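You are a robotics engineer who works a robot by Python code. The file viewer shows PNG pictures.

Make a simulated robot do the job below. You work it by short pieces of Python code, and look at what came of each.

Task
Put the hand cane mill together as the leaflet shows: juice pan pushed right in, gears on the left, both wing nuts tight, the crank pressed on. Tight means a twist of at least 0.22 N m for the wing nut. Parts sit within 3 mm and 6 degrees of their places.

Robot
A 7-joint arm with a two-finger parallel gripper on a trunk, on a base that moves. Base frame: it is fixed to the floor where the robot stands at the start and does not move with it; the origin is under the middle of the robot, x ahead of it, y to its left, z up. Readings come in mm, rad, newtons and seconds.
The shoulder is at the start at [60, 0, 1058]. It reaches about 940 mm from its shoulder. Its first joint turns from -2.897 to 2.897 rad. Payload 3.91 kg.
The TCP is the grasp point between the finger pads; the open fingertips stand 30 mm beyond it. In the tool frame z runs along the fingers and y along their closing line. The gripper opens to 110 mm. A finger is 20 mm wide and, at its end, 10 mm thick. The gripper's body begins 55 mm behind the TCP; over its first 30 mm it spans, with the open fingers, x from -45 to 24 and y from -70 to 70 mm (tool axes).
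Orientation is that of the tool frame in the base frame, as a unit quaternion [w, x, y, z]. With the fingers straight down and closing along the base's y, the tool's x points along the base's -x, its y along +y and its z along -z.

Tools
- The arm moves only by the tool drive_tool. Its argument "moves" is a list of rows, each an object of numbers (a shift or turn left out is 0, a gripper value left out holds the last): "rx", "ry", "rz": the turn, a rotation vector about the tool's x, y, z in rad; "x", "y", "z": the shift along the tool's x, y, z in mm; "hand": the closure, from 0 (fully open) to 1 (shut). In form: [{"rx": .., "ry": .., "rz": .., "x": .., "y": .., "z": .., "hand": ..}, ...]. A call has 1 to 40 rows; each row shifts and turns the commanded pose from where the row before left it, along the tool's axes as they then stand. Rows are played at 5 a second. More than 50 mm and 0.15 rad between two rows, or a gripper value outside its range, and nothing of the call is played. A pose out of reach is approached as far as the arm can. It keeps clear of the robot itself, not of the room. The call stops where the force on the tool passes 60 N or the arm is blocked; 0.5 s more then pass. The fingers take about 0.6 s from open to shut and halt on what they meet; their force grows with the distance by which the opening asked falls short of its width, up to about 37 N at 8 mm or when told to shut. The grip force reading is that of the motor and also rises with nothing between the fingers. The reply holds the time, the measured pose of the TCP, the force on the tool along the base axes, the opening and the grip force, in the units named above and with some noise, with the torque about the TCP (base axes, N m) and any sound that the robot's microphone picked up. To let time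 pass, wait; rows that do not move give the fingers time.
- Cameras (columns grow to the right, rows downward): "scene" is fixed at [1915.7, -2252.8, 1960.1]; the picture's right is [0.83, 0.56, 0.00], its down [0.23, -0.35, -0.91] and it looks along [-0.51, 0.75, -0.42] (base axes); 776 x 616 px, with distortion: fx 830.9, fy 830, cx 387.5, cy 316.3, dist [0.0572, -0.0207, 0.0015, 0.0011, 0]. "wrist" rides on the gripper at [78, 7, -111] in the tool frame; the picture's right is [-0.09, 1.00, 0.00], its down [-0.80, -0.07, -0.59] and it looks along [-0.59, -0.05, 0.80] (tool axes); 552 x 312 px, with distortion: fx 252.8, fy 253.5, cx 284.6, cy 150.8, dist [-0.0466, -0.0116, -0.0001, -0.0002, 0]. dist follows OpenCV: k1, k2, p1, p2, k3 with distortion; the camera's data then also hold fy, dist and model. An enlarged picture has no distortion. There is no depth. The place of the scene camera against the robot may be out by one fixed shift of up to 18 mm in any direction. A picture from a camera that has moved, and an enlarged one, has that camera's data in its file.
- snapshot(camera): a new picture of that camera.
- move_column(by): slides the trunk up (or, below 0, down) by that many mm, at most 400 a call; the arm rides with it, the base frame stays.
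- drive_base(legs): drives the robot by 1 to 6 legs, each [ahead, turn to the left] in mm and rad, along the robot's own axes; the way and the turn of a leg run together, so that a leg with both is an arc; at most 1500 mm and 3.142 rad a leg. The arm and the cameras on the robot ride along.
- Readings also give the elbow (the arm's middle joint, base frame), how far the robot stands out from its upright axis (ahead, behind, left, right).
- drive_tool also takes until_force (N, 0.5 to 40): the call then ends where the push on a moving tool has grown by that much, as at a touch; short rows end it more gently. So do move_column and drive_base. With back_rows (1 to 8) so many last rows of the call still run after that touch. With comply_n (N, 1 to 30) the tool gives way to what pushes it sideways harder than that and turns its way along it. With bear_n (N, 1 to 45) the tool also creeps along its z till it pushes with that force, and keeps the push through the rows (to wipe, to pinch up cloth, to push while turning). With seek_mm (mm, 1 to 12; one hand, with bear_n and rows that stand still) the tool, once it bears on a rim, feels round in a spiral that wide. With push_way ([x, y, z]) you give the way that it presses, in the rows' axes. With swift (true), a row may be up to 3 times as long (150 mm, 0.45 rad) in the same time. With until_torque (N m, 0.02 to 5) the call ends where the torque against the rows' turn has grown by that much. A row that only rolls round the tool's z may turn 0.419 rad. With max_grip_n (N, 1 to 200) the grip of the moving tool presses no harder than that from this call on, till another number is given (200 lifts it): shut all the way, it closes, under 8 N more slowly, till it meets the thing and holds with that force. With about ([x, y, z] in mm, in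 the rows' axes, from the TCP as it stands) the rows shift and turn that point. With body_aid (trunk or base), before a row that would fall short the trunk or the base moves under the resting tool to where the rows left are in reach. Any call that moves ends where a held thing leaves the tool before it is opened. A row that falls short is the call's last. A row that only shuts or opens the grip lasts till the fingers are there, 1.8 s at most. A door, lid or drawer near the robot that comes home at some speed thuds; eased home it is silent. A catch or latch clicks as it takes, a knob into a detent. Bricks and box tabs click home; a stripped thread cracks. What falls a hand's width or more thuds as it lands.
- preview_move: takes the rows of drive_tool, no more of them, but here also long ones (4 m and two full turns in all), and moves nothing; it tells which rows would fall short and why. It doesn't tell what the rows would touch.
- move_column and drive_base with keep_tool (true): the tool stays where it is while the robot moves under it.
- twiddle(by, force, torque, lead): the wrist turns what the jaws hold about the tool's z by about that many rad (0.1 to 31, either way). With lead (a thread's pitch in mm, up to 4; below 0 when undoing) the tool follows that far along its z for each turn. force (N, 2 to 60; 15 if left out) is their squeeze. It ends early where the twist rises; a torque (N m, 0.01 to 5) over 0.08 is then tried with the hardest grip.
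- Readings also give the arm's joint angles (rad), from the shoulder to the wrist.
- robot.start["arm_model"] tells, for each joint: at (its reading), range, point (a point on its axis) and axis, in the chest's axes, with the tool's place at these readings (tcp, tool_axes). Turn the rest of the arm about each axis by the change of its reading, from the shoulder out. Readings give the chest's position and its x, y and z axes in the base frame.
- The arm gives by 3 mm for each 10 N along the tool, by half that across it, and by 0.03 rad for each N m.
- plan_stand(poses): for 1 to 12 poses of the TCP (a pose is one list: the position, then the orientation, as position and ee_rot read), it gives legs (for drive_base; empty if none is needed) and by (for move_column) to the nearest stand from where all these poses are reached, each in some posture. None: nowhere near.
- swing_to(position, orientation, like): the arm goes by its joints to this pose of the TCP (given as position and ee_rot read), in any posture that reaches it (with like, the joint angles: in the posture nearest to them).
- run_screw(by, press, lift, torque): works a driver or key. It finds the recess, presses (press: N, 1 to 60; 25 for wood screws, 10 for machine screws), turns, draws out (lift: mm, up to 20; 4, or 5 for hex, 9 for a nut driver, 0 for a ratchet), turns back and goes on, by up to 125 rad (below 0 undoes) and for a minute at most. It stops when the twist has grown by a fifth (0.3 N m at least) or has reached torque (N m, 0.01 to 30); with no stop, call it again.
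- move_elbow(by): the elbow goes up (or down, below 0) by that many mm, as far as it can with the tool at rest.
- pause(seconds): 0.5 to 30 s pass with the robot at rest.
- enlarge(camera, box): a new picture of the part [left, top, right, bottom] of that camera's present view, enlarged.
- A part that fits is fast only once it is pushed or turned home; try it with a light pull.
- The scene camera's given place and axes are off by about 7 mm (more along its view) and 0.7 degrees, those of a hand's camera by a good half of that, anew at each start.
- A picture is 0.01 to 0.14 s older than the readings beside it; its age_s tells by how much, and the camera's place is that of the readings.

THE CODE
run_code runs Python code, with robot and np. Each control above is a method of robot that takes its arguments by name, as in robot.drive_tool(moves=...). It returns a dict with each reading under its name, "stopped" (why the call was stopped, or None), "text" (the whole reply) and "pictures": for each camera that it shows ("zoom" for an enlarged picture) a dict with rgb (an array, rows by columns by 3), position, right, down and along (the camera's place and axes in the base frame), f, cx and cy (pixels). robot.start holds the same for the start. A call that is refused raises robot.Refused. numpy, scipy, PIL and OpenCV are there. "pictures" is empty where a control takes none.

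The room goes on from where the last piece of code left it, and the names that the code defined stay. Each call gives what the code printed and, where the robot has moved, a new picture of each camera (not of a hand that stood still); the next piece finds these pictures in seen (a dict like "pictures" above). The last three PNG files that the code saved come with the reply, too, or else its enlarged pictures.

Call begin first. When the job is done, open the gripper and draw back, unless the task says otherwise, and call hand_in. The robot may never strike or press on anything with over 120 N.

Request:
begin()

```text
The code runs in /workdir/runs/start0.
time: 0.0
position: [-132.5, -372.3, 1158.2]
ee_rot: [0.0, 0.001, 1.0, 0.0]
force: [-0.1, 0.5, 0.3]
wrist_torque: [0.0, 0.0, 0.0]
grip_width: 110.0
gripper_force: 0.0
joint angles: [2.197, 0.101, 0.162, 1.772, -0.017, 1.271, -2.032]
elbow: [19.7, -65.3, 1431.5]
trunk travel left (down, up): [-503.0, 107.0]
robot x, y, heading: [1.1, 4.3, 0.004]
stands out: [250.0, 250.0, 258.0, 444.0]
chest position: [-0.4, -0.5, 1057.1]
chest axes: [[1.0, 0.0, 0.0001], [0.0, 1.0, 0.0], [-0.0001, 0.0, 1.0]]
at 0 s; pictures: scene, wrist
```

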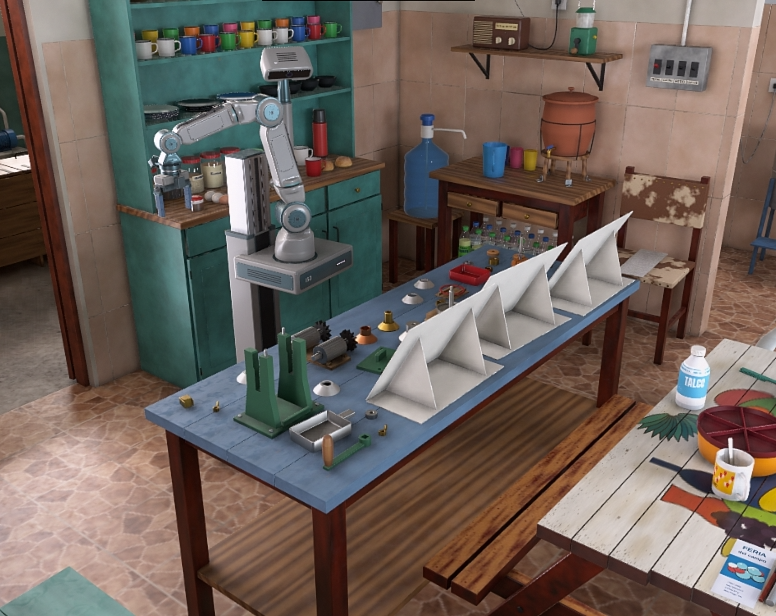

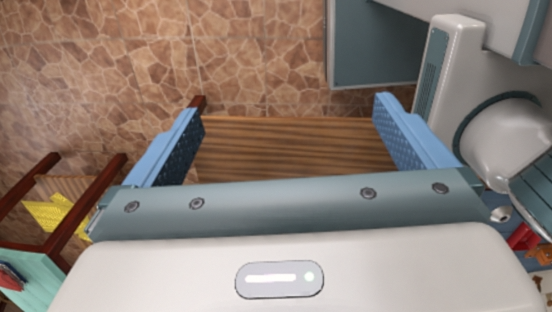

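```python
print(robot.start.keys())
print(robot.start['arm_model'])
for k,v in robot.start['pictures'].items():
    print(k,{a:b for a,b in v.items() if a!='rgb'})
r=robot.enlarge(camera='scene',box=[160,290,420,500])
print(r['text'])
r=robot.enlarge(camera='scene',box=[340,220,600,420])
```

```text
dict_keys(['stopped', 'text', 'time', 'position', 'ee_rot', 'force', 'wrist_torque', 'grip_width', 'gripper_force', 'joint angles', 'elbow', 'trunk travel left (down, up)', 'robot x, y, heading', 'stands out', 'chest position', 'chest axes', 'pictures', 'arm_model'])
{'at': [2.19772, 0.10088, 0.16144, 1.77203, -0.01676, 1.2699, -2.03156], 'range': [[-2.86234, 2.86234], [-1.46608, 2.05949], [-2.56563, 2.56563], [0.03491, 2.56563], [-2.86234, 2.86234], [-2.00713, 2.00713], [-3.00197, 3.00197]], 'point': [[60.0, 0.0, -159.9], [60.1, 0.0, 0.1], [53.3, -9.3, 113.5], [20.8, -64.6, 374.4], [-32.4, -170.1, 377.3], [-133.6, -373.7, 306.8], [-133.6, -373.7, 236.8]], 'axis': [[-0.0001, 0.0, -1.0], [0.8098, -0.5866, 0.0], [-0.059, -0.0815, 0.9949], [0.8931, -0.4495, 0.0162], [-0.4251, -0.8553, -0.2962], [0.8955, -0.4451, 0.0002], [0.0001, -0.0002, -1.0]], 'slides': [False, False, False, False, False, False, False], 'tcp': [-133.5, -373.7, 101.8], 'tool_axes': [[-1.0, 0.0006, -0.0001], [0.0006, 1.0, -0.0002], [0.0001, -0.0002, -1.0]]}
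scene {'position': array([ 1915.7, -2252.8,  1960.1]), 'right': array([0.8301, 0.5576, 0.    ]), 'down': array([ 0.2335, -0.3476, -0.9081]), 'along': array([-0.5064,  0.7538, -0.4187]), 'f': 830.9, 'cx': 387.5, 'cy': 316.3, 'fy': 830.0, 'dist': array([ 0.0572, -0.0207,  0.0015,  0.0011,  0.    ]), 'model': 'radial', 'age_s': 0.084}
wrist {'position': array([-212.8, -366.1, 1270.8]), 'right': array([0.0869, 0.9962, 0.    ]), 'down': array([ 0.801 , -0.0699,  0.5946]), 'along': array([ 0.5923, -0.0517, -0.8041]), 'f': 252.8, 'cx': 284.6, 'cy': 150.8, 'fy': 253.5, 'dist': array([-0.0466, -0.0116, -0.0001, -0.0002,  0.    ]), 'model': 'radial', 'age_s': 0.112}
2.94 times; it has an f, cx and cy of its own
at 0 s; pictures: 002_zoom.png, 003_zoom.png
```

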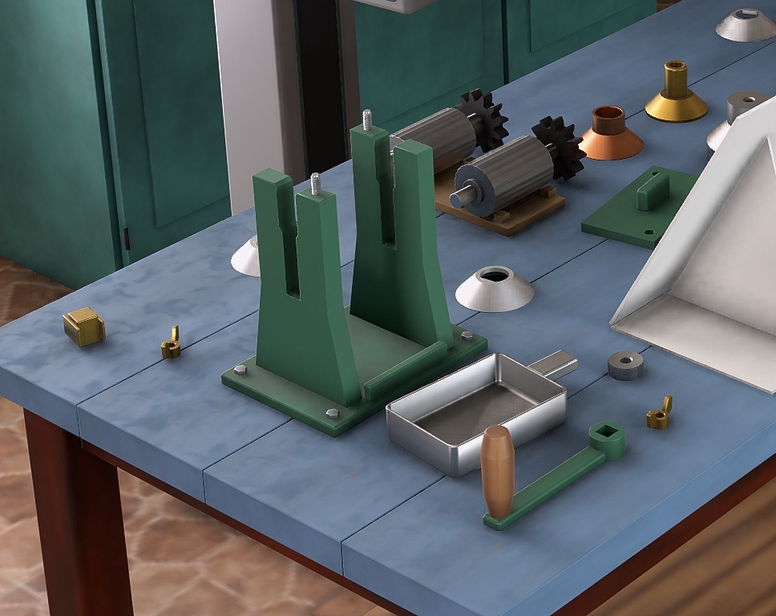

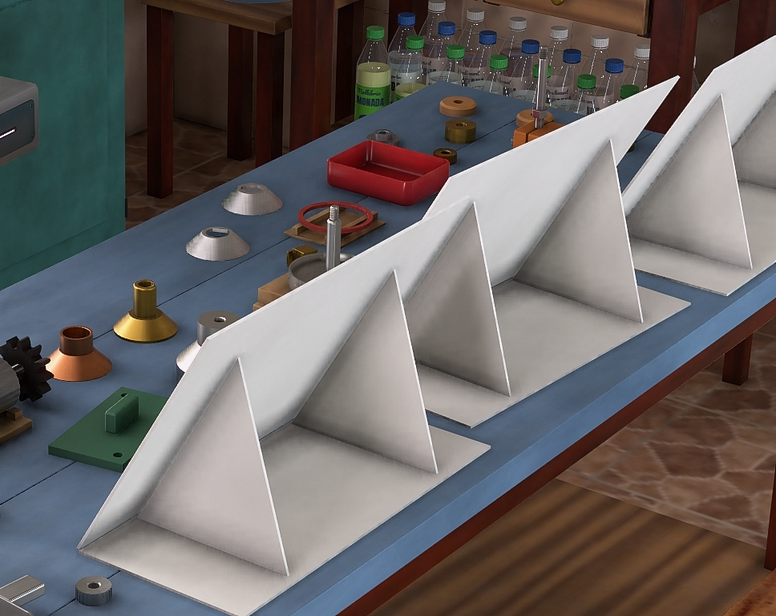

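```python
import cv2, json
from PIL import Image
from scipy.spatial.transform import Rotation as Rot
np.set_printoptions(precision=3,suppress=True,linewidth=160)
def ray(p,u,v):
    f=p['f'];fy=p.get('fy',f)
    if p.get('dist') is not None:
        K=np.array([[f,0,p['cx']],[0,fy,p['cy']],[0,0,1.]])
        x,y=cv2.undistortPoints(np.array([[[u,v]]],float),K,np.array(p['dist'],float))[0,0]
    else: x=(u-p['cx'])/f;y=(v-p['cy'])/fy
    d=x*np.array(p['right'])+y*np.array(p['down'])+np.array(p['along'])
    return np.array(p['position'],float),d/np.linalg.norm(d)
def onz(p,u,v,z):
    o,d=ray(p,u,v);return o+d*(z-o[2])/d[2]
def proj(p,P):
    P=np.atleast_2d(np.array(P,float))-p['position']
    c=np.stack([P@p['right'],P@p['down'],P@p['along']],1)
    f=p['f'];fy=p.get('fy',f)
    K=np.array([[f,0,p['cx']],[0,fy,p['cy']],[0,0,1.]])
    d=np.array(p['dist'],float) if p.get('dist') is not None else np.zeros(5)
    return cv2.projectPoints(c,np.zeros(3),np.zeros(3),K,d)[0][:,0]
def tri(obs):
    A=np.zeros((3,3));b=np.zeros(3);rs=[]
    for p,u,v in obs:
        o,d=ray(p,u,v);M=np.eye(3)-np.outer(d,d);A+=M;b+=M@o;rs.append((o,M))
    X=np.linalg.solve(A,b)
    return X,np.array([np.linalg.norm(M@(X-o)) for o,M in rs])
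S0=robot.start['pictures']['scene']
for z in (700,750,800):
    print(z,[onz(S0,u,v,z).round() for u,v in [(145,409),(327,502),(639,280),(480,250)]])
print(onz(S0,202,627,0),onz(S0,608,410,0), onz(S0,255,420,750))
```

```text
700 [array([ 165., -911.,  700.]), array([ 872., -963.,  700.]), array([1029.,  861.,  700.]), array([341., 817., 700.])]
750 [array([ 235., -964.,  750.]), array([  913., -1014.,   750.]), array([1064.,  737.,  750.]), array([403., 696., 750.])]
800 [array([  304., -1017.,   800.]), array([  954., -1065.,   800.]), array([1099.,  614.,  800.]), array([466., 574., 800.])]
[ 348.52 -949.68    0.  ] [932.164 992.773   0.   ] [ 529.099 -838.11   750.   ]
at 0 s; pictures: none, as the robot has not moved
```

```python
last=robot.start
def q2R(q): return Rot.from_quat([q[1],q[2],q[3],q[0]]).as_matrix()
def R2q(R):
    q=Rot.from_matrix(R).as_quat();return [float(q[3]),float(q[0]),float(q[1]),float(q[2])]
def pose(r=None):
    r=r or last
    return np.array(r['position'],float),q2R(r['ee_rot'])
RD=np.array([[-1,0,0],[0,1,0],[0,0,-1.]])
def Rz(a): return Rot.from_euler('z',a,degrees=True).as_matrix()
def Ry(a): return Rot.from_euler('y',a,degrees=True).as_matrix()
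def Rx(a): return Rot.from_euler('x',a,degrees=True).as_matrix()
def st(r=None):
    r=r or last
    print('t',r['time'],'pos',r['position'],'q',r['ee_rot'],'F',r['force'],'T',r['wrist_torque'],'w',r['grip_width'],'gf',r['gripper_force'],'stop',r['stopped'])
def rows_to(p0,R0,p1,R1,step=40,astep=0.13,hand=None):
    rv=Rot.from_matrix(R0.T@R1).as_rotvec();d=np.array(p1,float)-p0
    n=int(max(1,np.ceil(np.linalg.norm(d)/step),np.ceil(np.linalg.norm(rv)/astep)))
    rows=[];R=R0.copy();dR=Rot.from_rotvec(rv/n).as_matrix()
    for i in range(n):
        s=R.T@d/n
        row=dict(x=float(s[0]),y=float(s[1]),z=float(s[2]),rx=float(rv[0]/n),ry=float(rv[1]/n),rz=float(rv[2]/n))
        if hand is not None: row['hand']=hand
        rows.append(row);R=R@dR
    return rows
def drive(rows,**kw):
    global last
    last=robot.drive_tool(moves=rows,**kw);return last
def goto(p1,R1=None,step=40,astep=0.13,hand=None,quiet=False,**kw):
    p0,R0=pose()
    if R1 is None:R1=R0
    rows=rows_to(p0,R0,p1,R1,step,astep,hand)
    while rows:
        r=drive(rows[:40],**kw);rows=rows[40:]
        if r['stopped']:break
    if not quiet or r['stopped']: st()
    return r
def prev(p1,R1):
    p0,R0=pose();print(robot.preview_move(moves=rows_to(p0,R0,p1,R1,100,0.3))['text'])
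def swing(p,R,like=None):
    global last
    kw={} if like is None else dict(like=like)
    last=robot.swing_to(position=[float(a) for a in p],orientation=R2q(R),**kw);st();print(last['joint angles'],last['elbow'])
P={}
def snap(name,cam='wrist'):
    P[name]=robot.snapshot(camera=cam)['pictures'][cam];return P[name]
def zoom(name,box,cam='wrist'):
    P[name]=robot.enlarge(camera=cam,box=[int(b) for b in box])['pictures']['zoom'];return P[name]
def save(name,fn=None,scale=1):
    im=Image.fromarray(P[name]['rgb'])
    if scale!=1: im=im.resize((int(im.width*scale),int(im.height*scale)),Image.LANCZOS)
    im.save((fn or name)+'.png')
prev([400,-400,1200],Ry(-25)@RD)
```

```text
every row is in reach
at 0 s; pictures: scene, wrist
```

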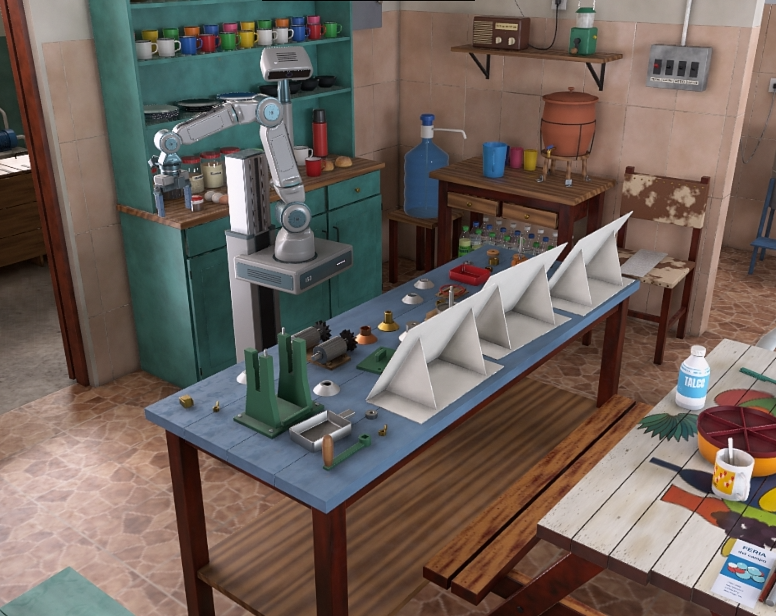

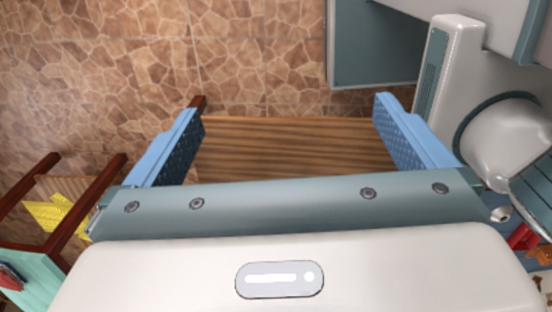

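```python
goto([150,-450,1200],RD)
goto([430,-380,1170],Ry(-22)@RD)
print(last['joint angles'],last['elbow'])
snap('a');Image.fromarray(P['a']['rgb'][::-1,::-1]).resize((1104,624),Image.LANCZOS).save('a.png')
```

```text
t 2.1 pos [149.9, -451.1, 1201.0] q [-0.001, 0.001, 1.0, 0.0] F [0.8, 0.7, 0.2] T [-0.02, 0.01, 0.01] w 110.0 gf 0.0 stop None
t 4.2 pos [430.8, -380.3, 1172.4] q [0.19, -0.002, 0.982, -0.001] F [0.1, 1.1, -0.4] T [0.01, 0.02, -0.01] w 110.0 gf 0.2 stop None
[1.414, 0.304, 0.641, 1.573, 0.112, 1.059, -0.866] [106.9, -136.8, 1412.2]
at 4 s; pictures: scene, wrist, a.png
```

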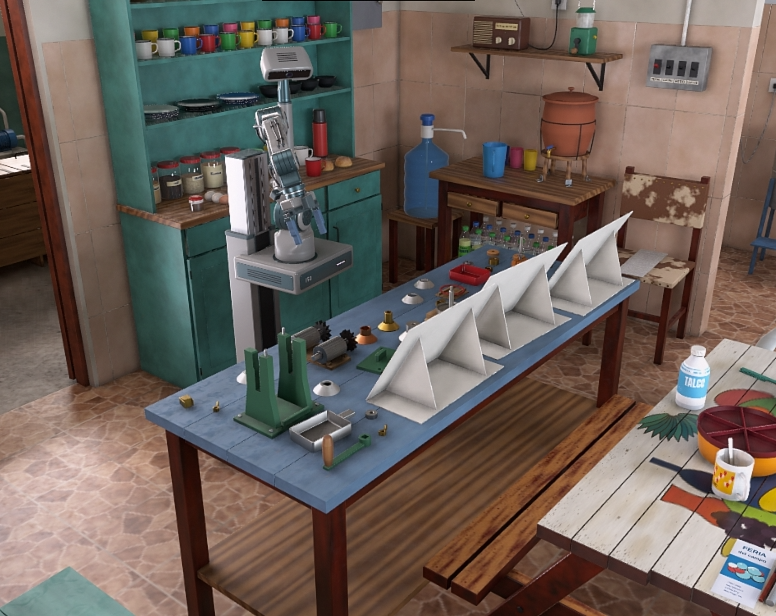

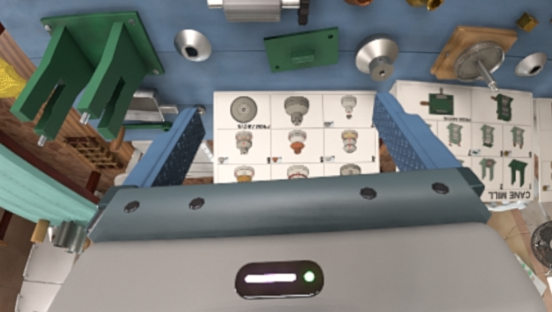

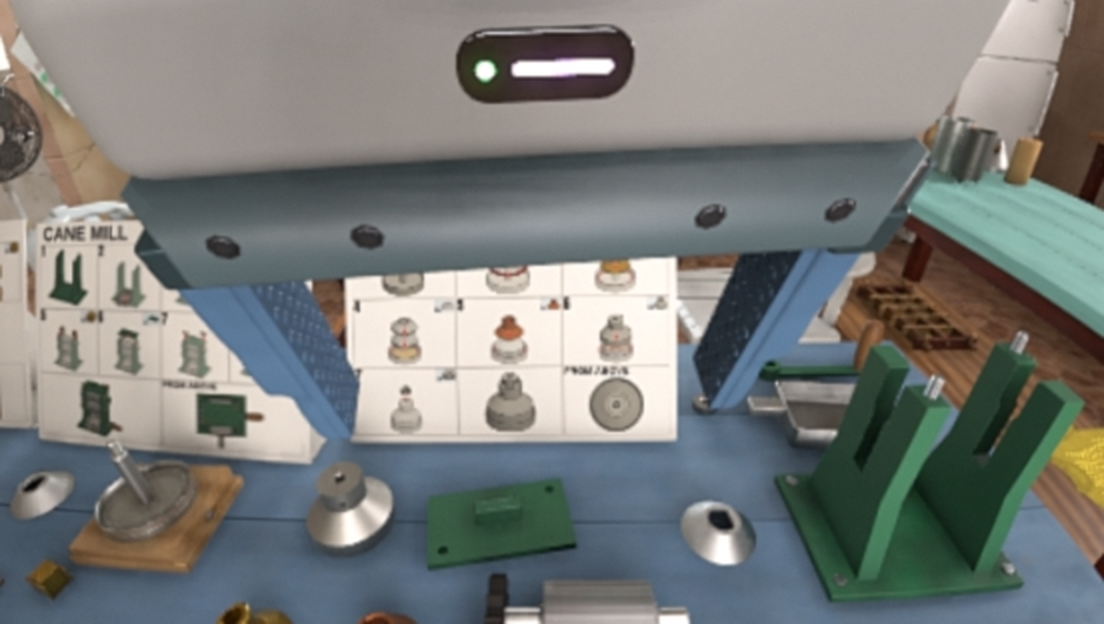

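```python
print(onz(P['a'],390,80,780),onz(P['a'],214,92,780),onz(P['a'],375,92,780))
goto([520,60,1130],Ry(-32)@RD)
snap('a');Image.fromarray(P['a']['rgb'][::-1,::-1]).resize((1104,624),Image.LANCZOS).save('a.png')
```

```text
[ 773.014 -131.896  780.   ] [ 767.513 -574.276  780.   ] [ 811.893 -160.752  780.   ]
t 7.1 pos [517.5, 60.5, 1128.5] q [0.275, 0.002, 0.962, 0.0] F [-0.3, 0.8, 0.1] T [-0.01, -0.03, -0.03] w 110.0 gf 0.1 stop None
at 7 s; pictures: scene, wrist, a.png
```

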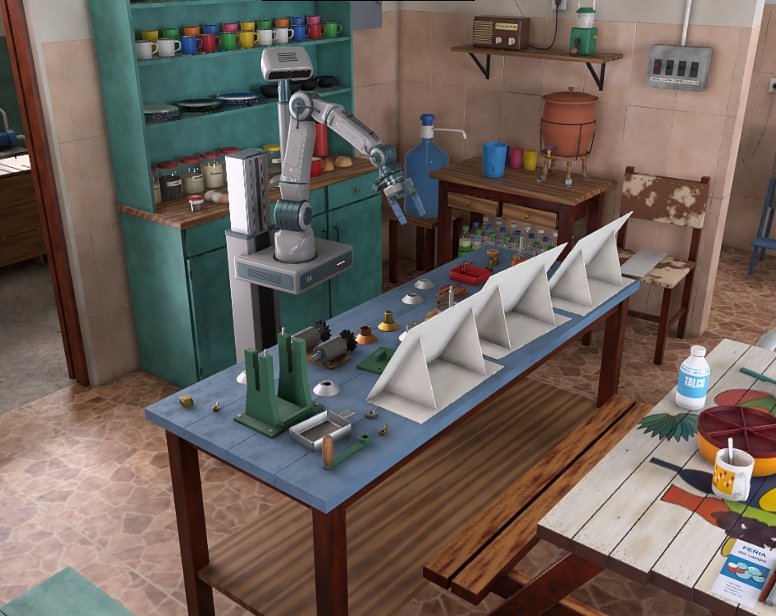

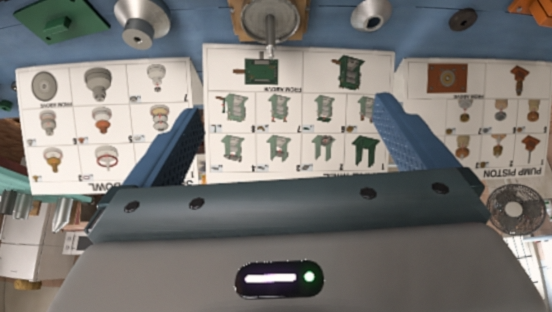

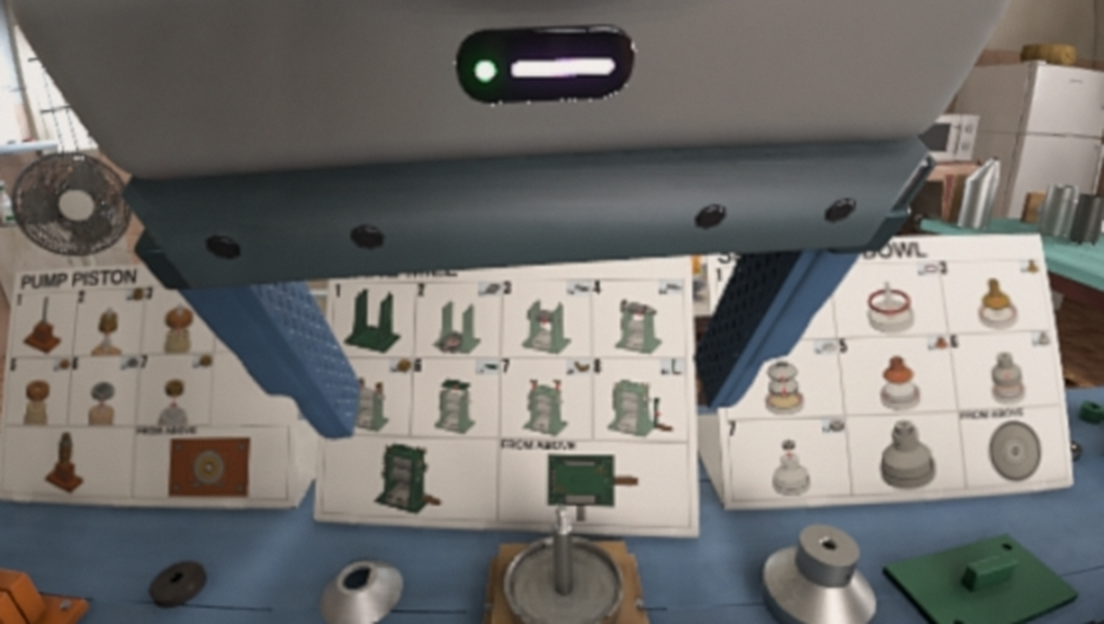

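```python
goto([600,85,1100],Ry(-36)@RD)
def zs(name,box,flip=True,cam='wrist'):
    p=zoom(name,box,cam);im=p['rgb']
    if flip: im=im[::-1,::-1]
    Image.fromarray(np.ascontiguousarray(im)).save(name+'.png');print(name,im.shape)
snap('a');Image.fromarray(P['a']['rgb'][::-1,::-1]).resize((1104,624),Image.LANCZOS).save('a.png')
zs('z1',[170,0,400,180])
```

```text
t 8.1 pos [603.9, 84.3, 1099.2] q [0.312, -0.001, 0.95, 0.0] F [0.1, -0.3, 0.4] T [0.03, -0.01, -0.01] w 110.0 gf 0.1 stop None
z1 (315, 552, 3)
at 8 s; pictures: scene, wrist, a.png, z1.png
```

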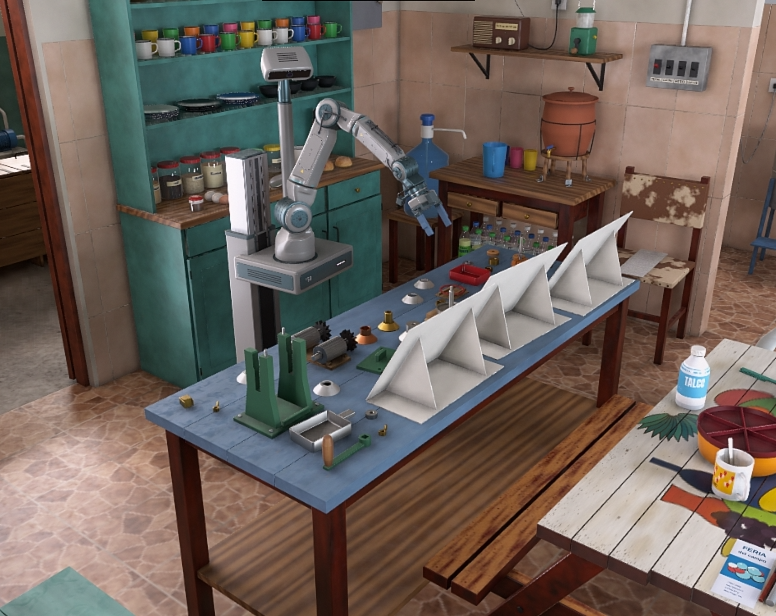

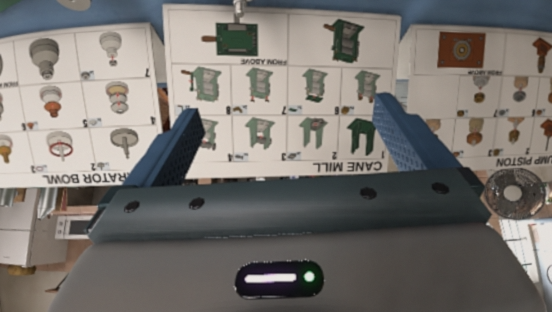

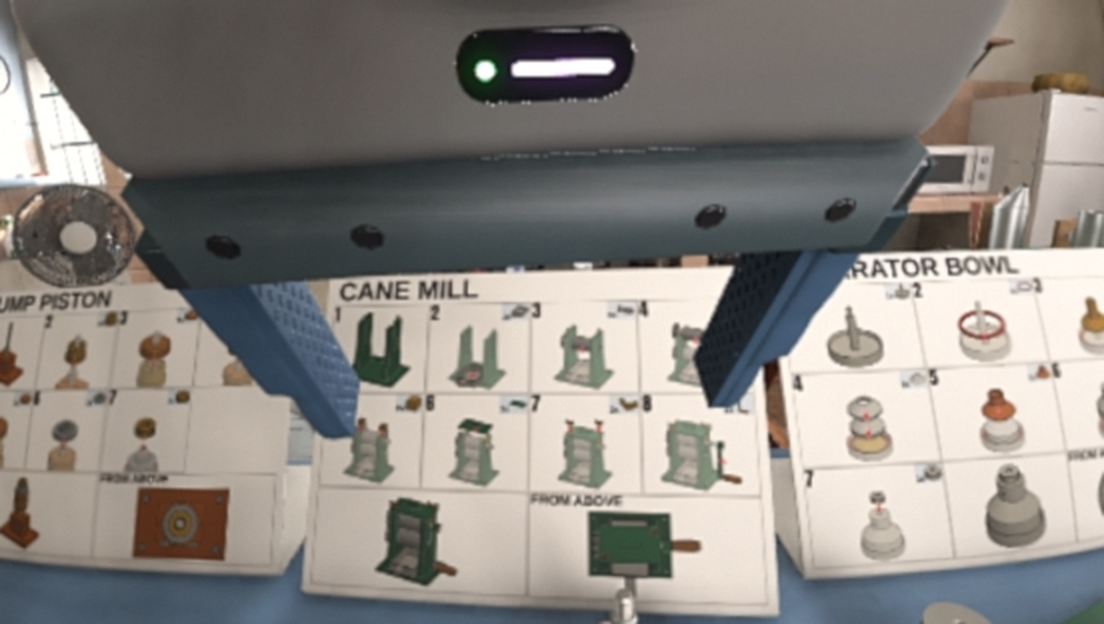

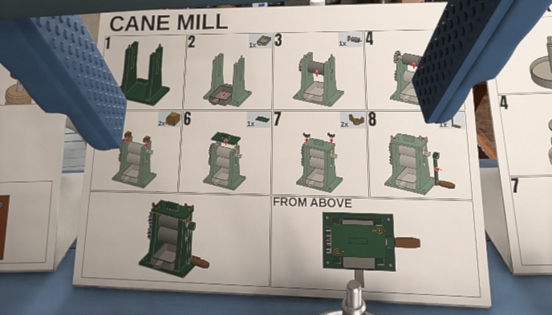

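```python
goto([680,80,1105],Ry(-48)@RD)
snap('a');Image.fromarray(P['a']['rgb'][::-1,::-1]).resize((1104,624),Image.LANCZOS).save('a.png')
```

```text
t 9.0 pos [680.5, 82.7, 1106.3] q [0.405, 0.0, 0.914, 0.0] F [-0.2, -0.2, 0.3] T [0.0, 0.0, 0.01] w 110.0 gf 0.0 stop None
at 9 s; pictures: scene, wrist, a.png
```

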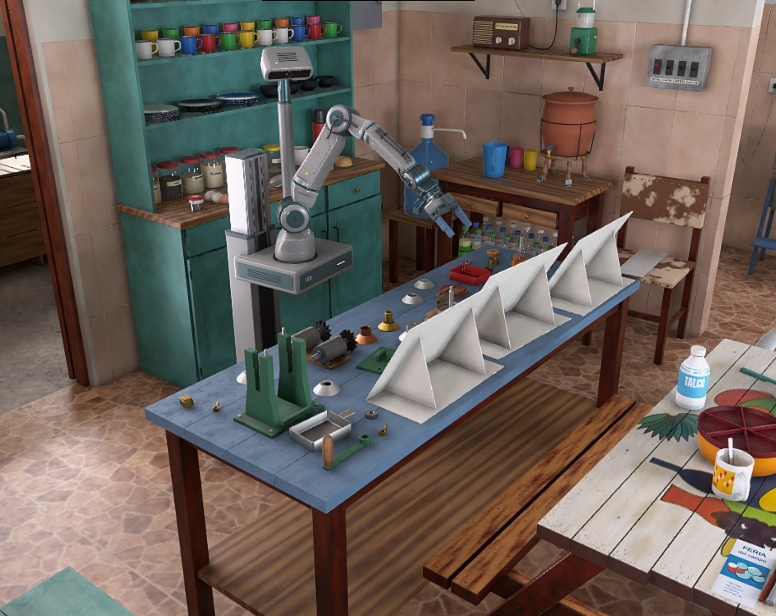

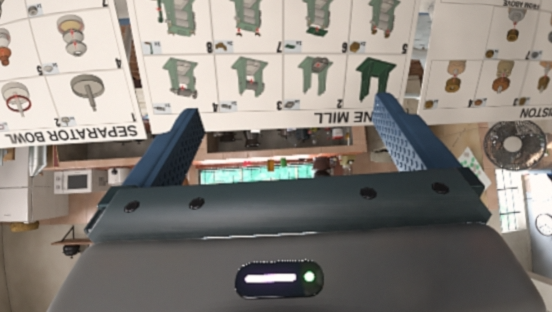

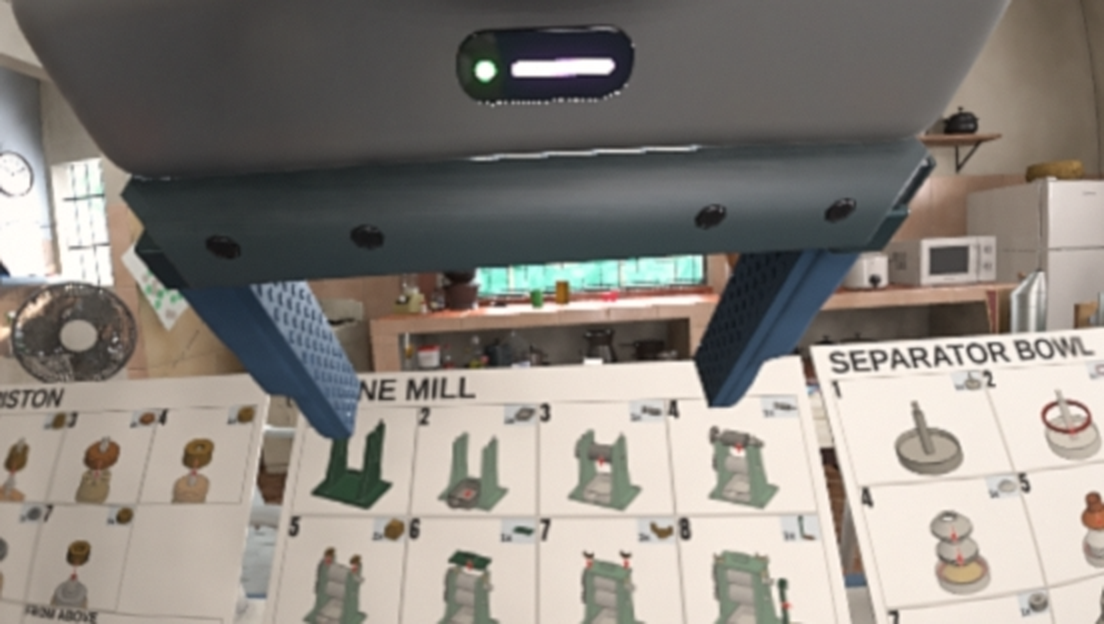

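```python
goto([690,80,1080],Ry(-45)@RD)
snap('a')
def mosaic(name,boxes,cols=2,flip=True,cam='wrist'):
    ims=[]
    for i,b in enumerate(boxes):
        im=zoom(f'{name}{i}',b,cam)['rgb']
        if flip: im=im[::-1,::-1]
        ims.append(im)
    h=max(i.shape[0] for i in ims);w=max(i.shape[1] for i in ims)
    rows=(len(ims)+cols-1)//cols
    M=np.zeros((rows*h,cols*w,3),np.uint8)
    for i,im in enumerate(ims): M[(i//cols)*h:(i//cols)*h+im.shape[0],(i%cols)*w:(i%cols)*w+im.shape[1]]=im
    Image.fromarray(M).save(name+'.png')
Image.fromarray(P['a']['rgb']).resize((1104,624),Image.LANCZOS).save('a.png')
```

```text
t 9.6 pos [687.1, 80.2, 1080.9] q [0.385, 0.001, 0.923, 0.002] F [-0.3, 0.2, 0.7] T [-0.01, 0.0, -0.03] w 110.0 gf 0.1 stop None
at 10 s; pictures: scene, wrist, a.png
```

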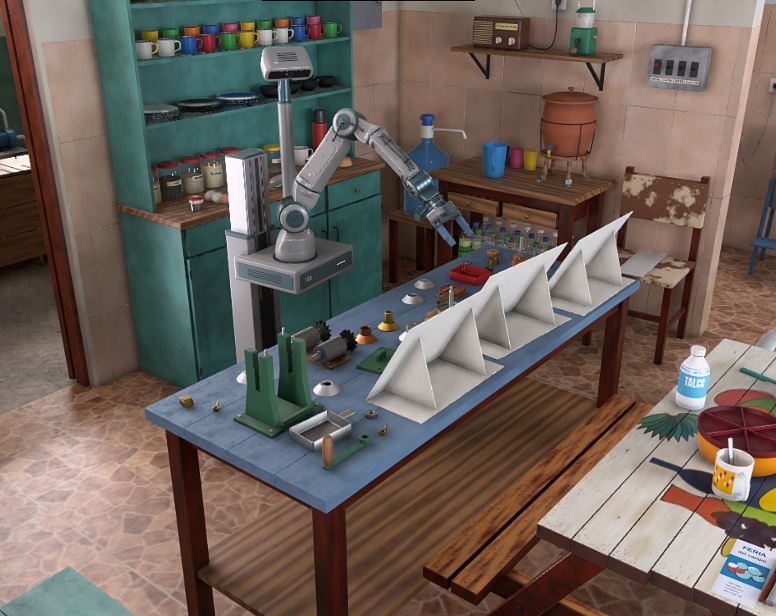

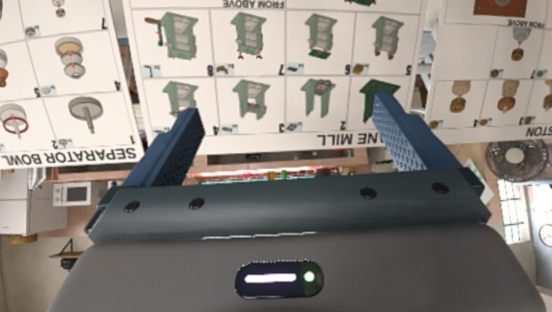

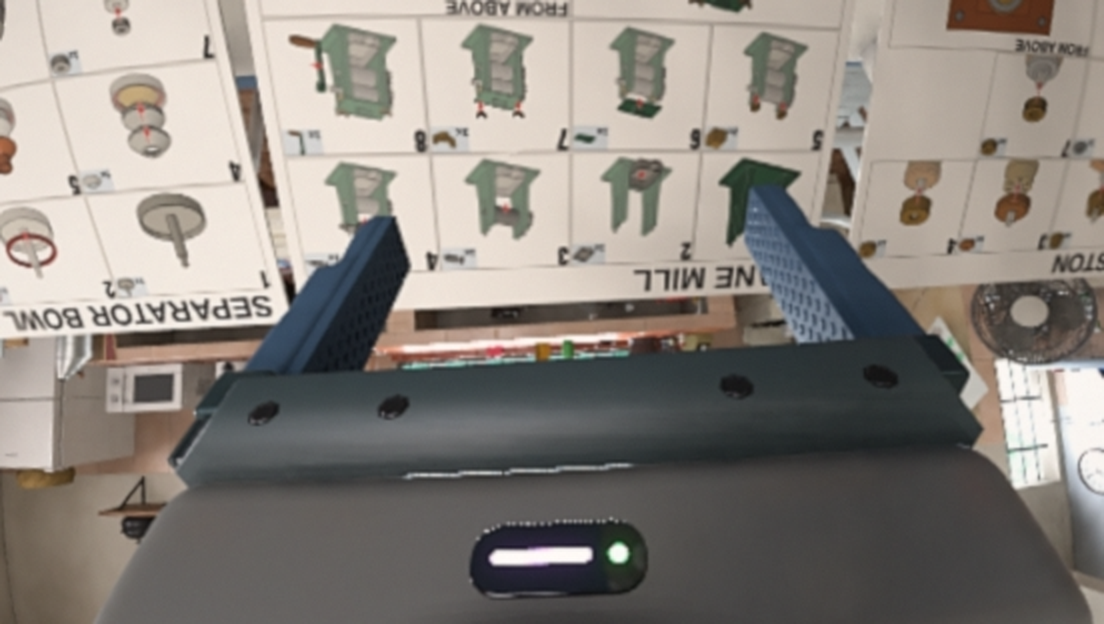

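```python
mosaic('L2',[[335,8,435,78],[272,8,372,78],[200,8,300,78],[125,8,225,78]])
goto([700,80,1090],Ry(-52)@RD)
snap('a')
mosaic('L1',[[330,30,430,100],[270,30,370,100],[200,32,300,102],[130,32,230,102]])
```

```text
t 10.2 pos [700.0, 81.3, 1087.8] q [0.437, -0.001, 0.899, -0.002] F [0.0, -0.7, -0.1] T [-0.01, 0.01, 0.0] w 110.0 gf 0.1 stop None
at 10 s; pictures: scene, wrist, L2.png, L1.png
```

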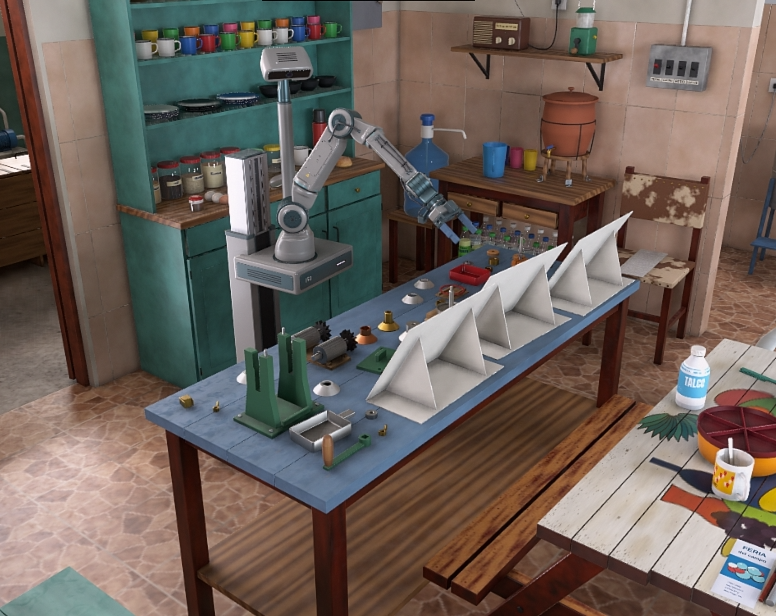

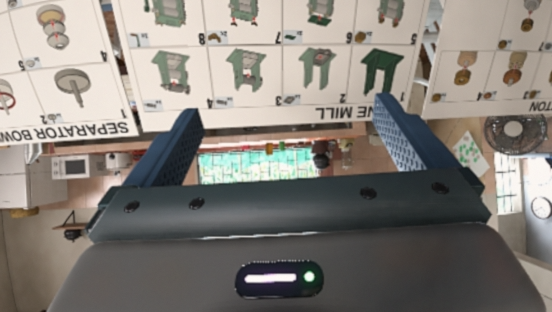

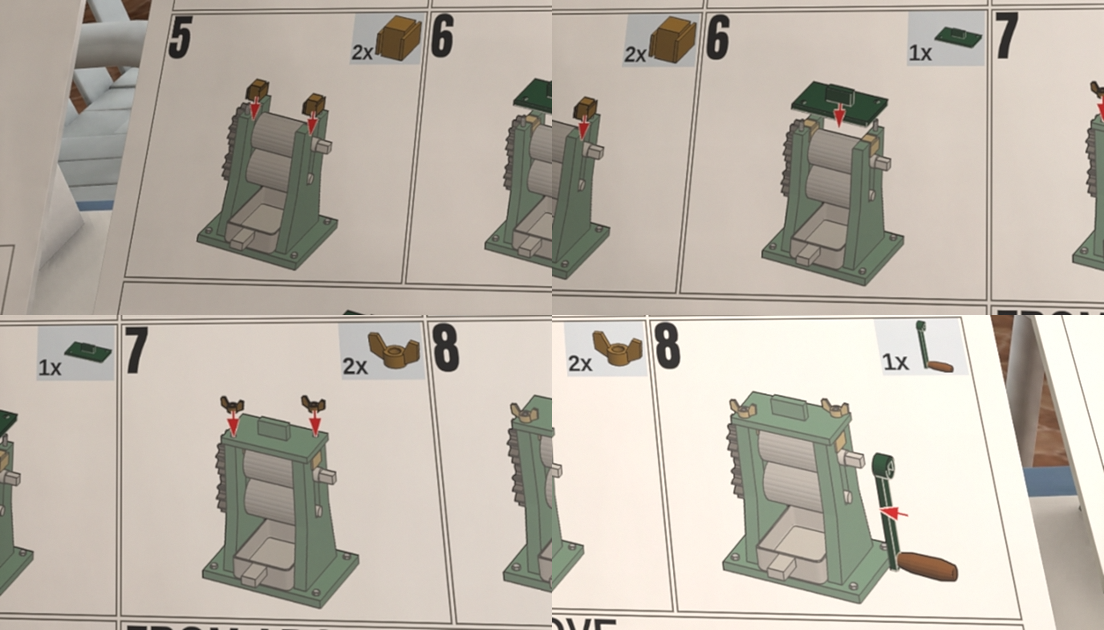

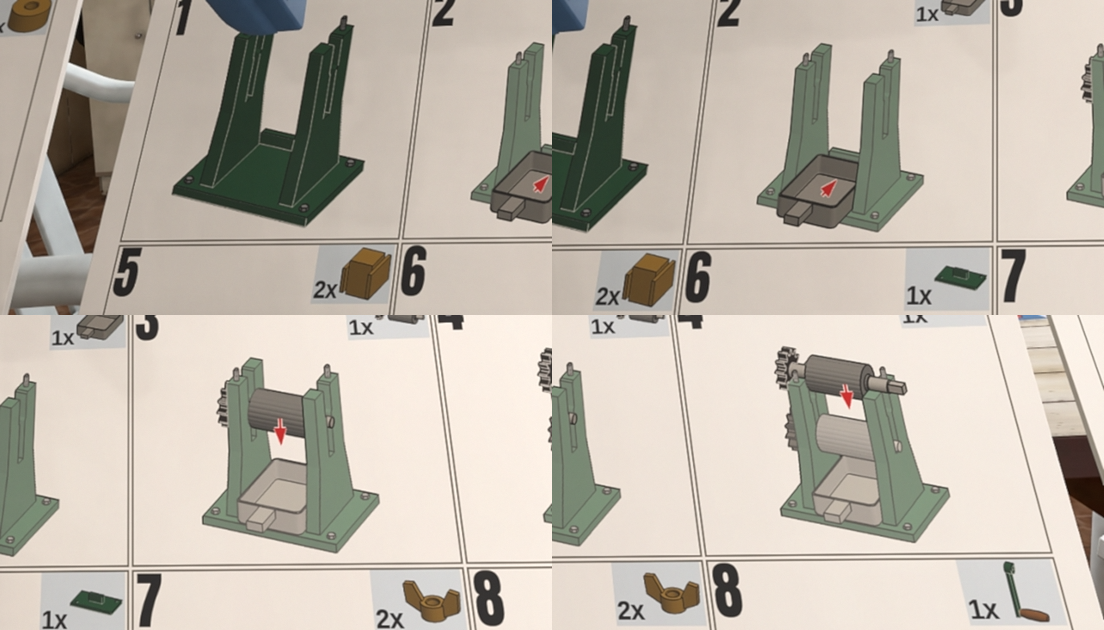

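```python
mosaic('L3',[[272,85,312,112],[200,88,240,115],[135,90,175,117],[140,40,210,100]])
goto([660,80,1070],Ry(-28)@RD)
snap('a')
Image.fromarray(P['a']['rgb']).resize((1104,624),Image.LANCZOS).save('a.png')
```

```text
t 11.6 pos [659.9, 76.7, 1072.7] q [0.242, -0.004, 0.97, 0.0] F [-0.1, -0.7, 0.3] T [0.03, 0.0, -0.01] w 110.0 gf 0.1 stop None
at 12 s; pictures: scene, wrist, L3.png, a.png
```

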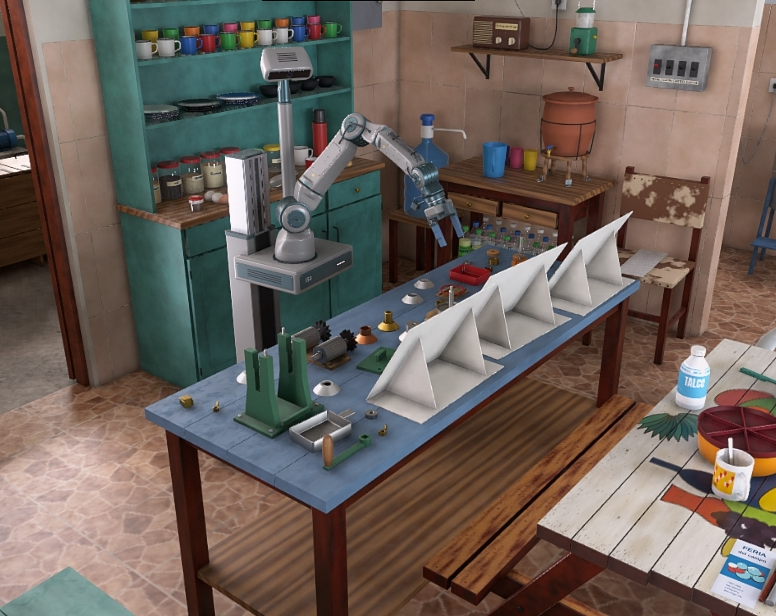

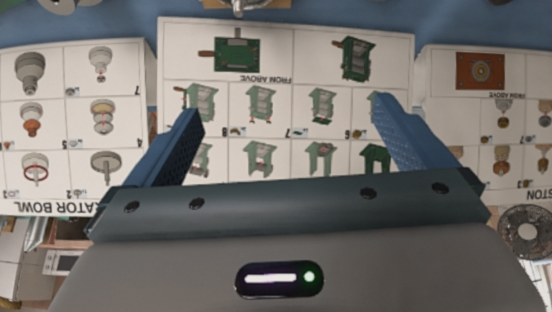

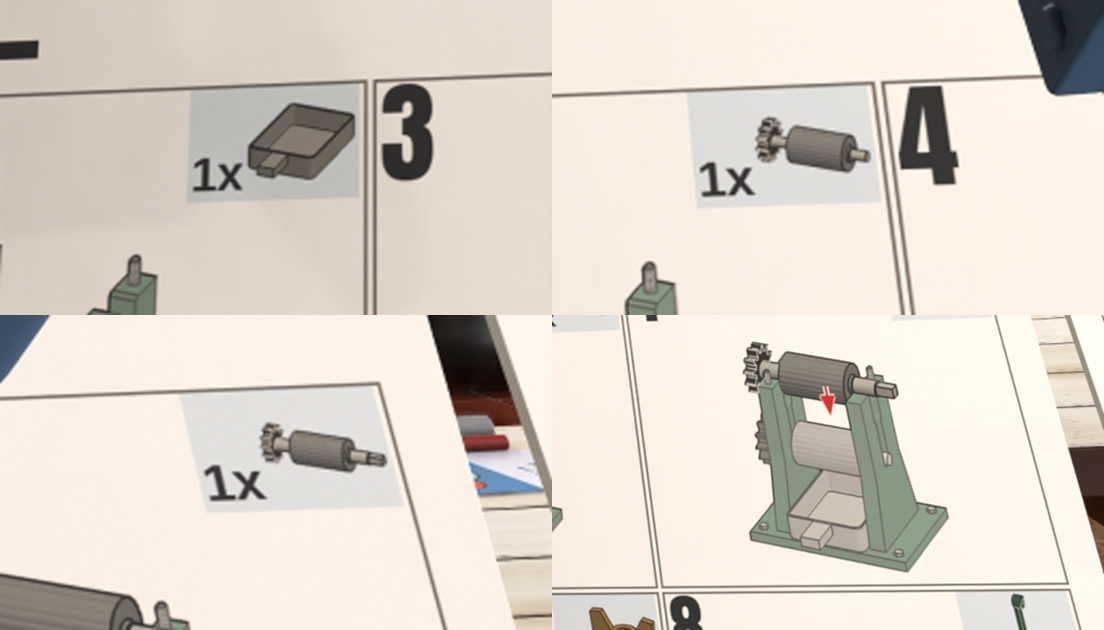

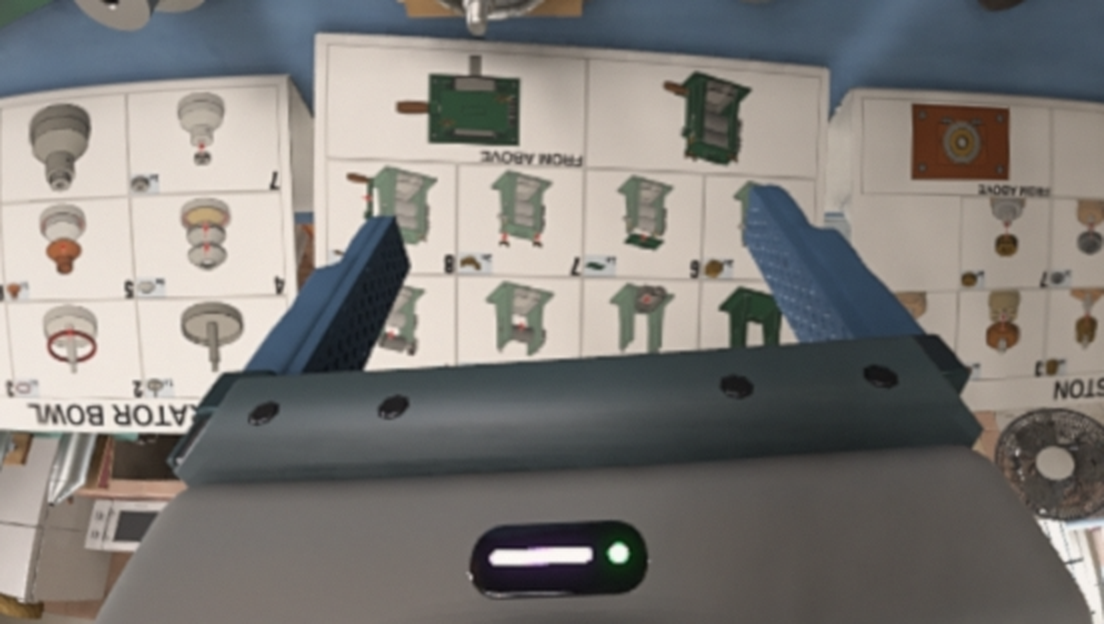

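```python
mosaic('L4',[[310,28,400,88],[188,22,278,82],[300,80,350,118],[245,80,285,125]])
def view(name,scale=2):
    snap(name);Image.fromarray(np.ascontiguousarray(P[name]['rgb'][::-1,::-1])).resize((552*scale,312*scale),Image.LANCZOS).save(name+'.png')
goto([480,150,1150],Ry(12)@RD)
view('v1')
goto([480,-250,1150],Ry(12)@RD)
view('v2')
```

```text
t 13.2 pos [480.1, 154.2, 1147.6] q [-0.101, 0.005, 0.995, 0.002] F [0.5, -0.1, -0.2] T [0.02, -0.01, 0.01] w 110.0 gf 0.0 stop None
t 15.8 pos [479.4, -252.4, 1152.9] q [-0.109, 0.0, 0.994, 0.002] F [0.1, -0.5, 0.1] T [-0.04, -0.02, -0.03] w 110.0 gf 0.3 stop None
at 16 s; pictures: scene, wrist, L4.png, v1.png, v2.png
```

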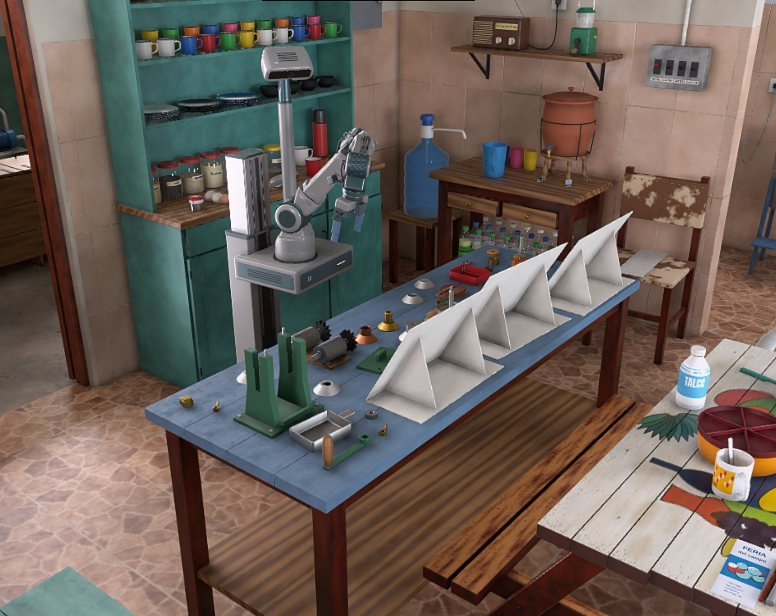

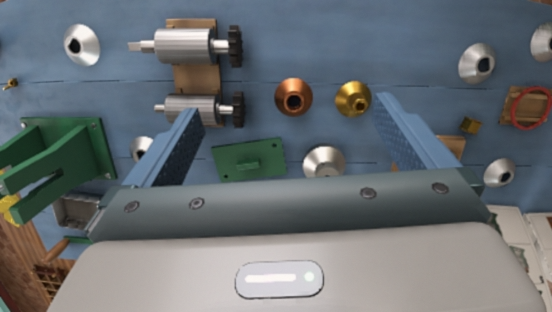

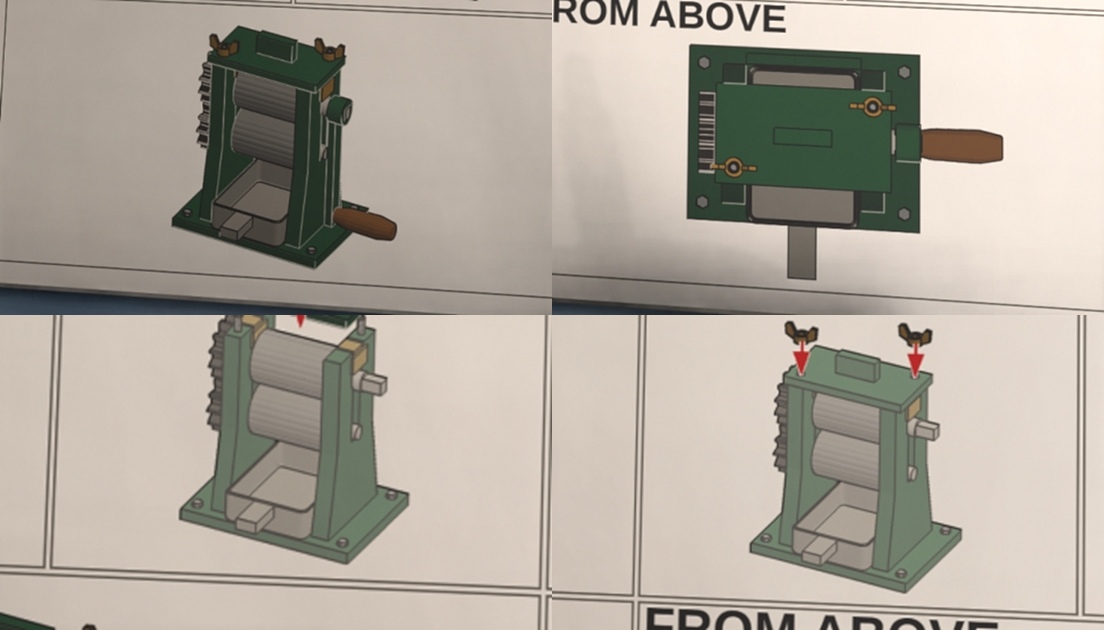

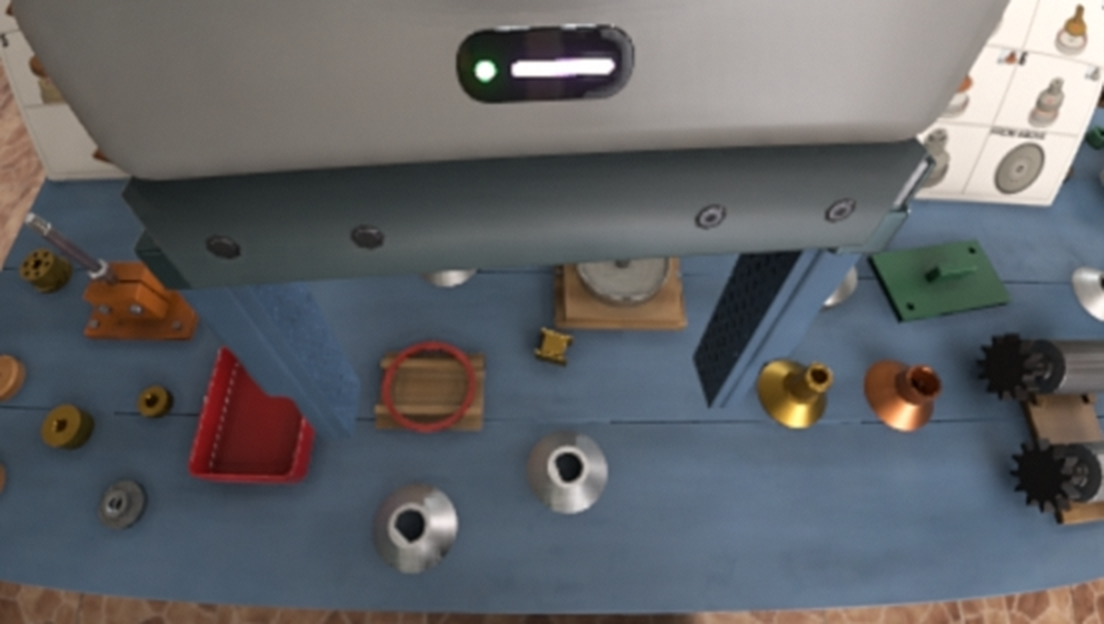

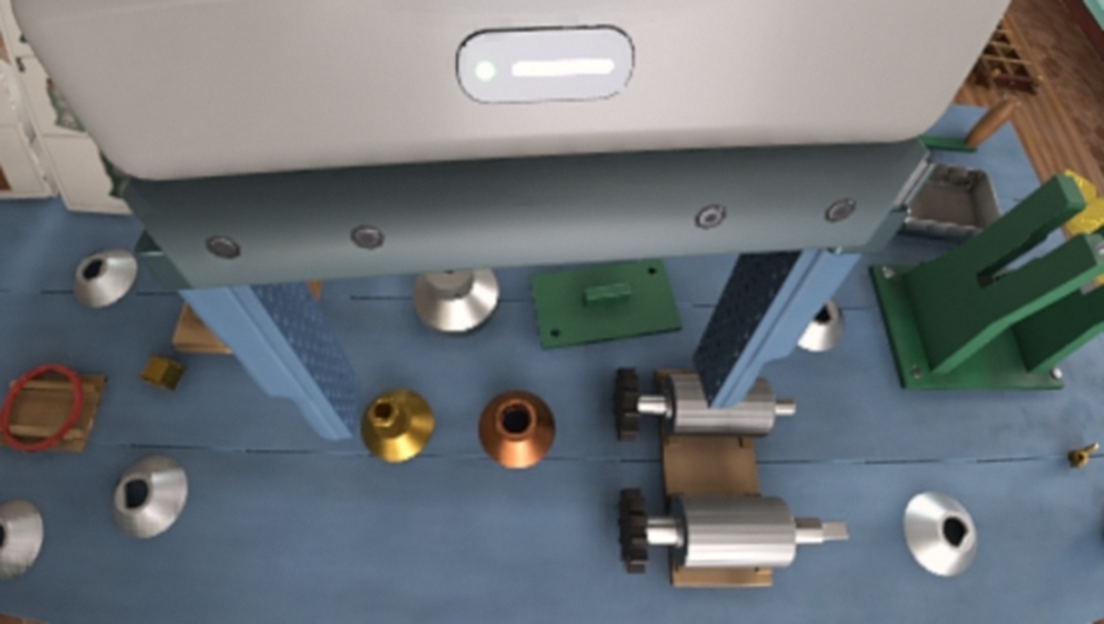

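```python
prev([450,-650,1170],Ry(5)@RD)
goto([450,-650,1170],Ry(5)@RD)
view('v3')
print(last['joint angles'],last['elbow'],last['trunk travel left (down, up)'])
zs('s1',[200,220,380,420],False,'scene')
```

```text
would fall short: row 1, 2, 3, 4 (row 1: joint 1 at its end (1 is at the shoulder); short by 93.0 mm and 0.035 rad; no clear posture reaches the last pose from here; with body_aid the robot looks for a place from which the rows are in reach)
t 16.7 pos [479.4, -258.4, 1152.9] q [-0.107, -0.001, 0.994, 0.0] F [-0.4, 0.3, -0.4] T [-0.01, -0.01, 0.03] w 110.0 gf 0.0 stop None
[2.861, -0.901, 1.574, 1.405, 0.709, 1.754, -1.189] [357.5, 46.8, 1293.4] [-503.0, 107.0]
s1 (616, 776, 3)
at 17 s; pictures: scene, wrist, v3.png, s1.png
```

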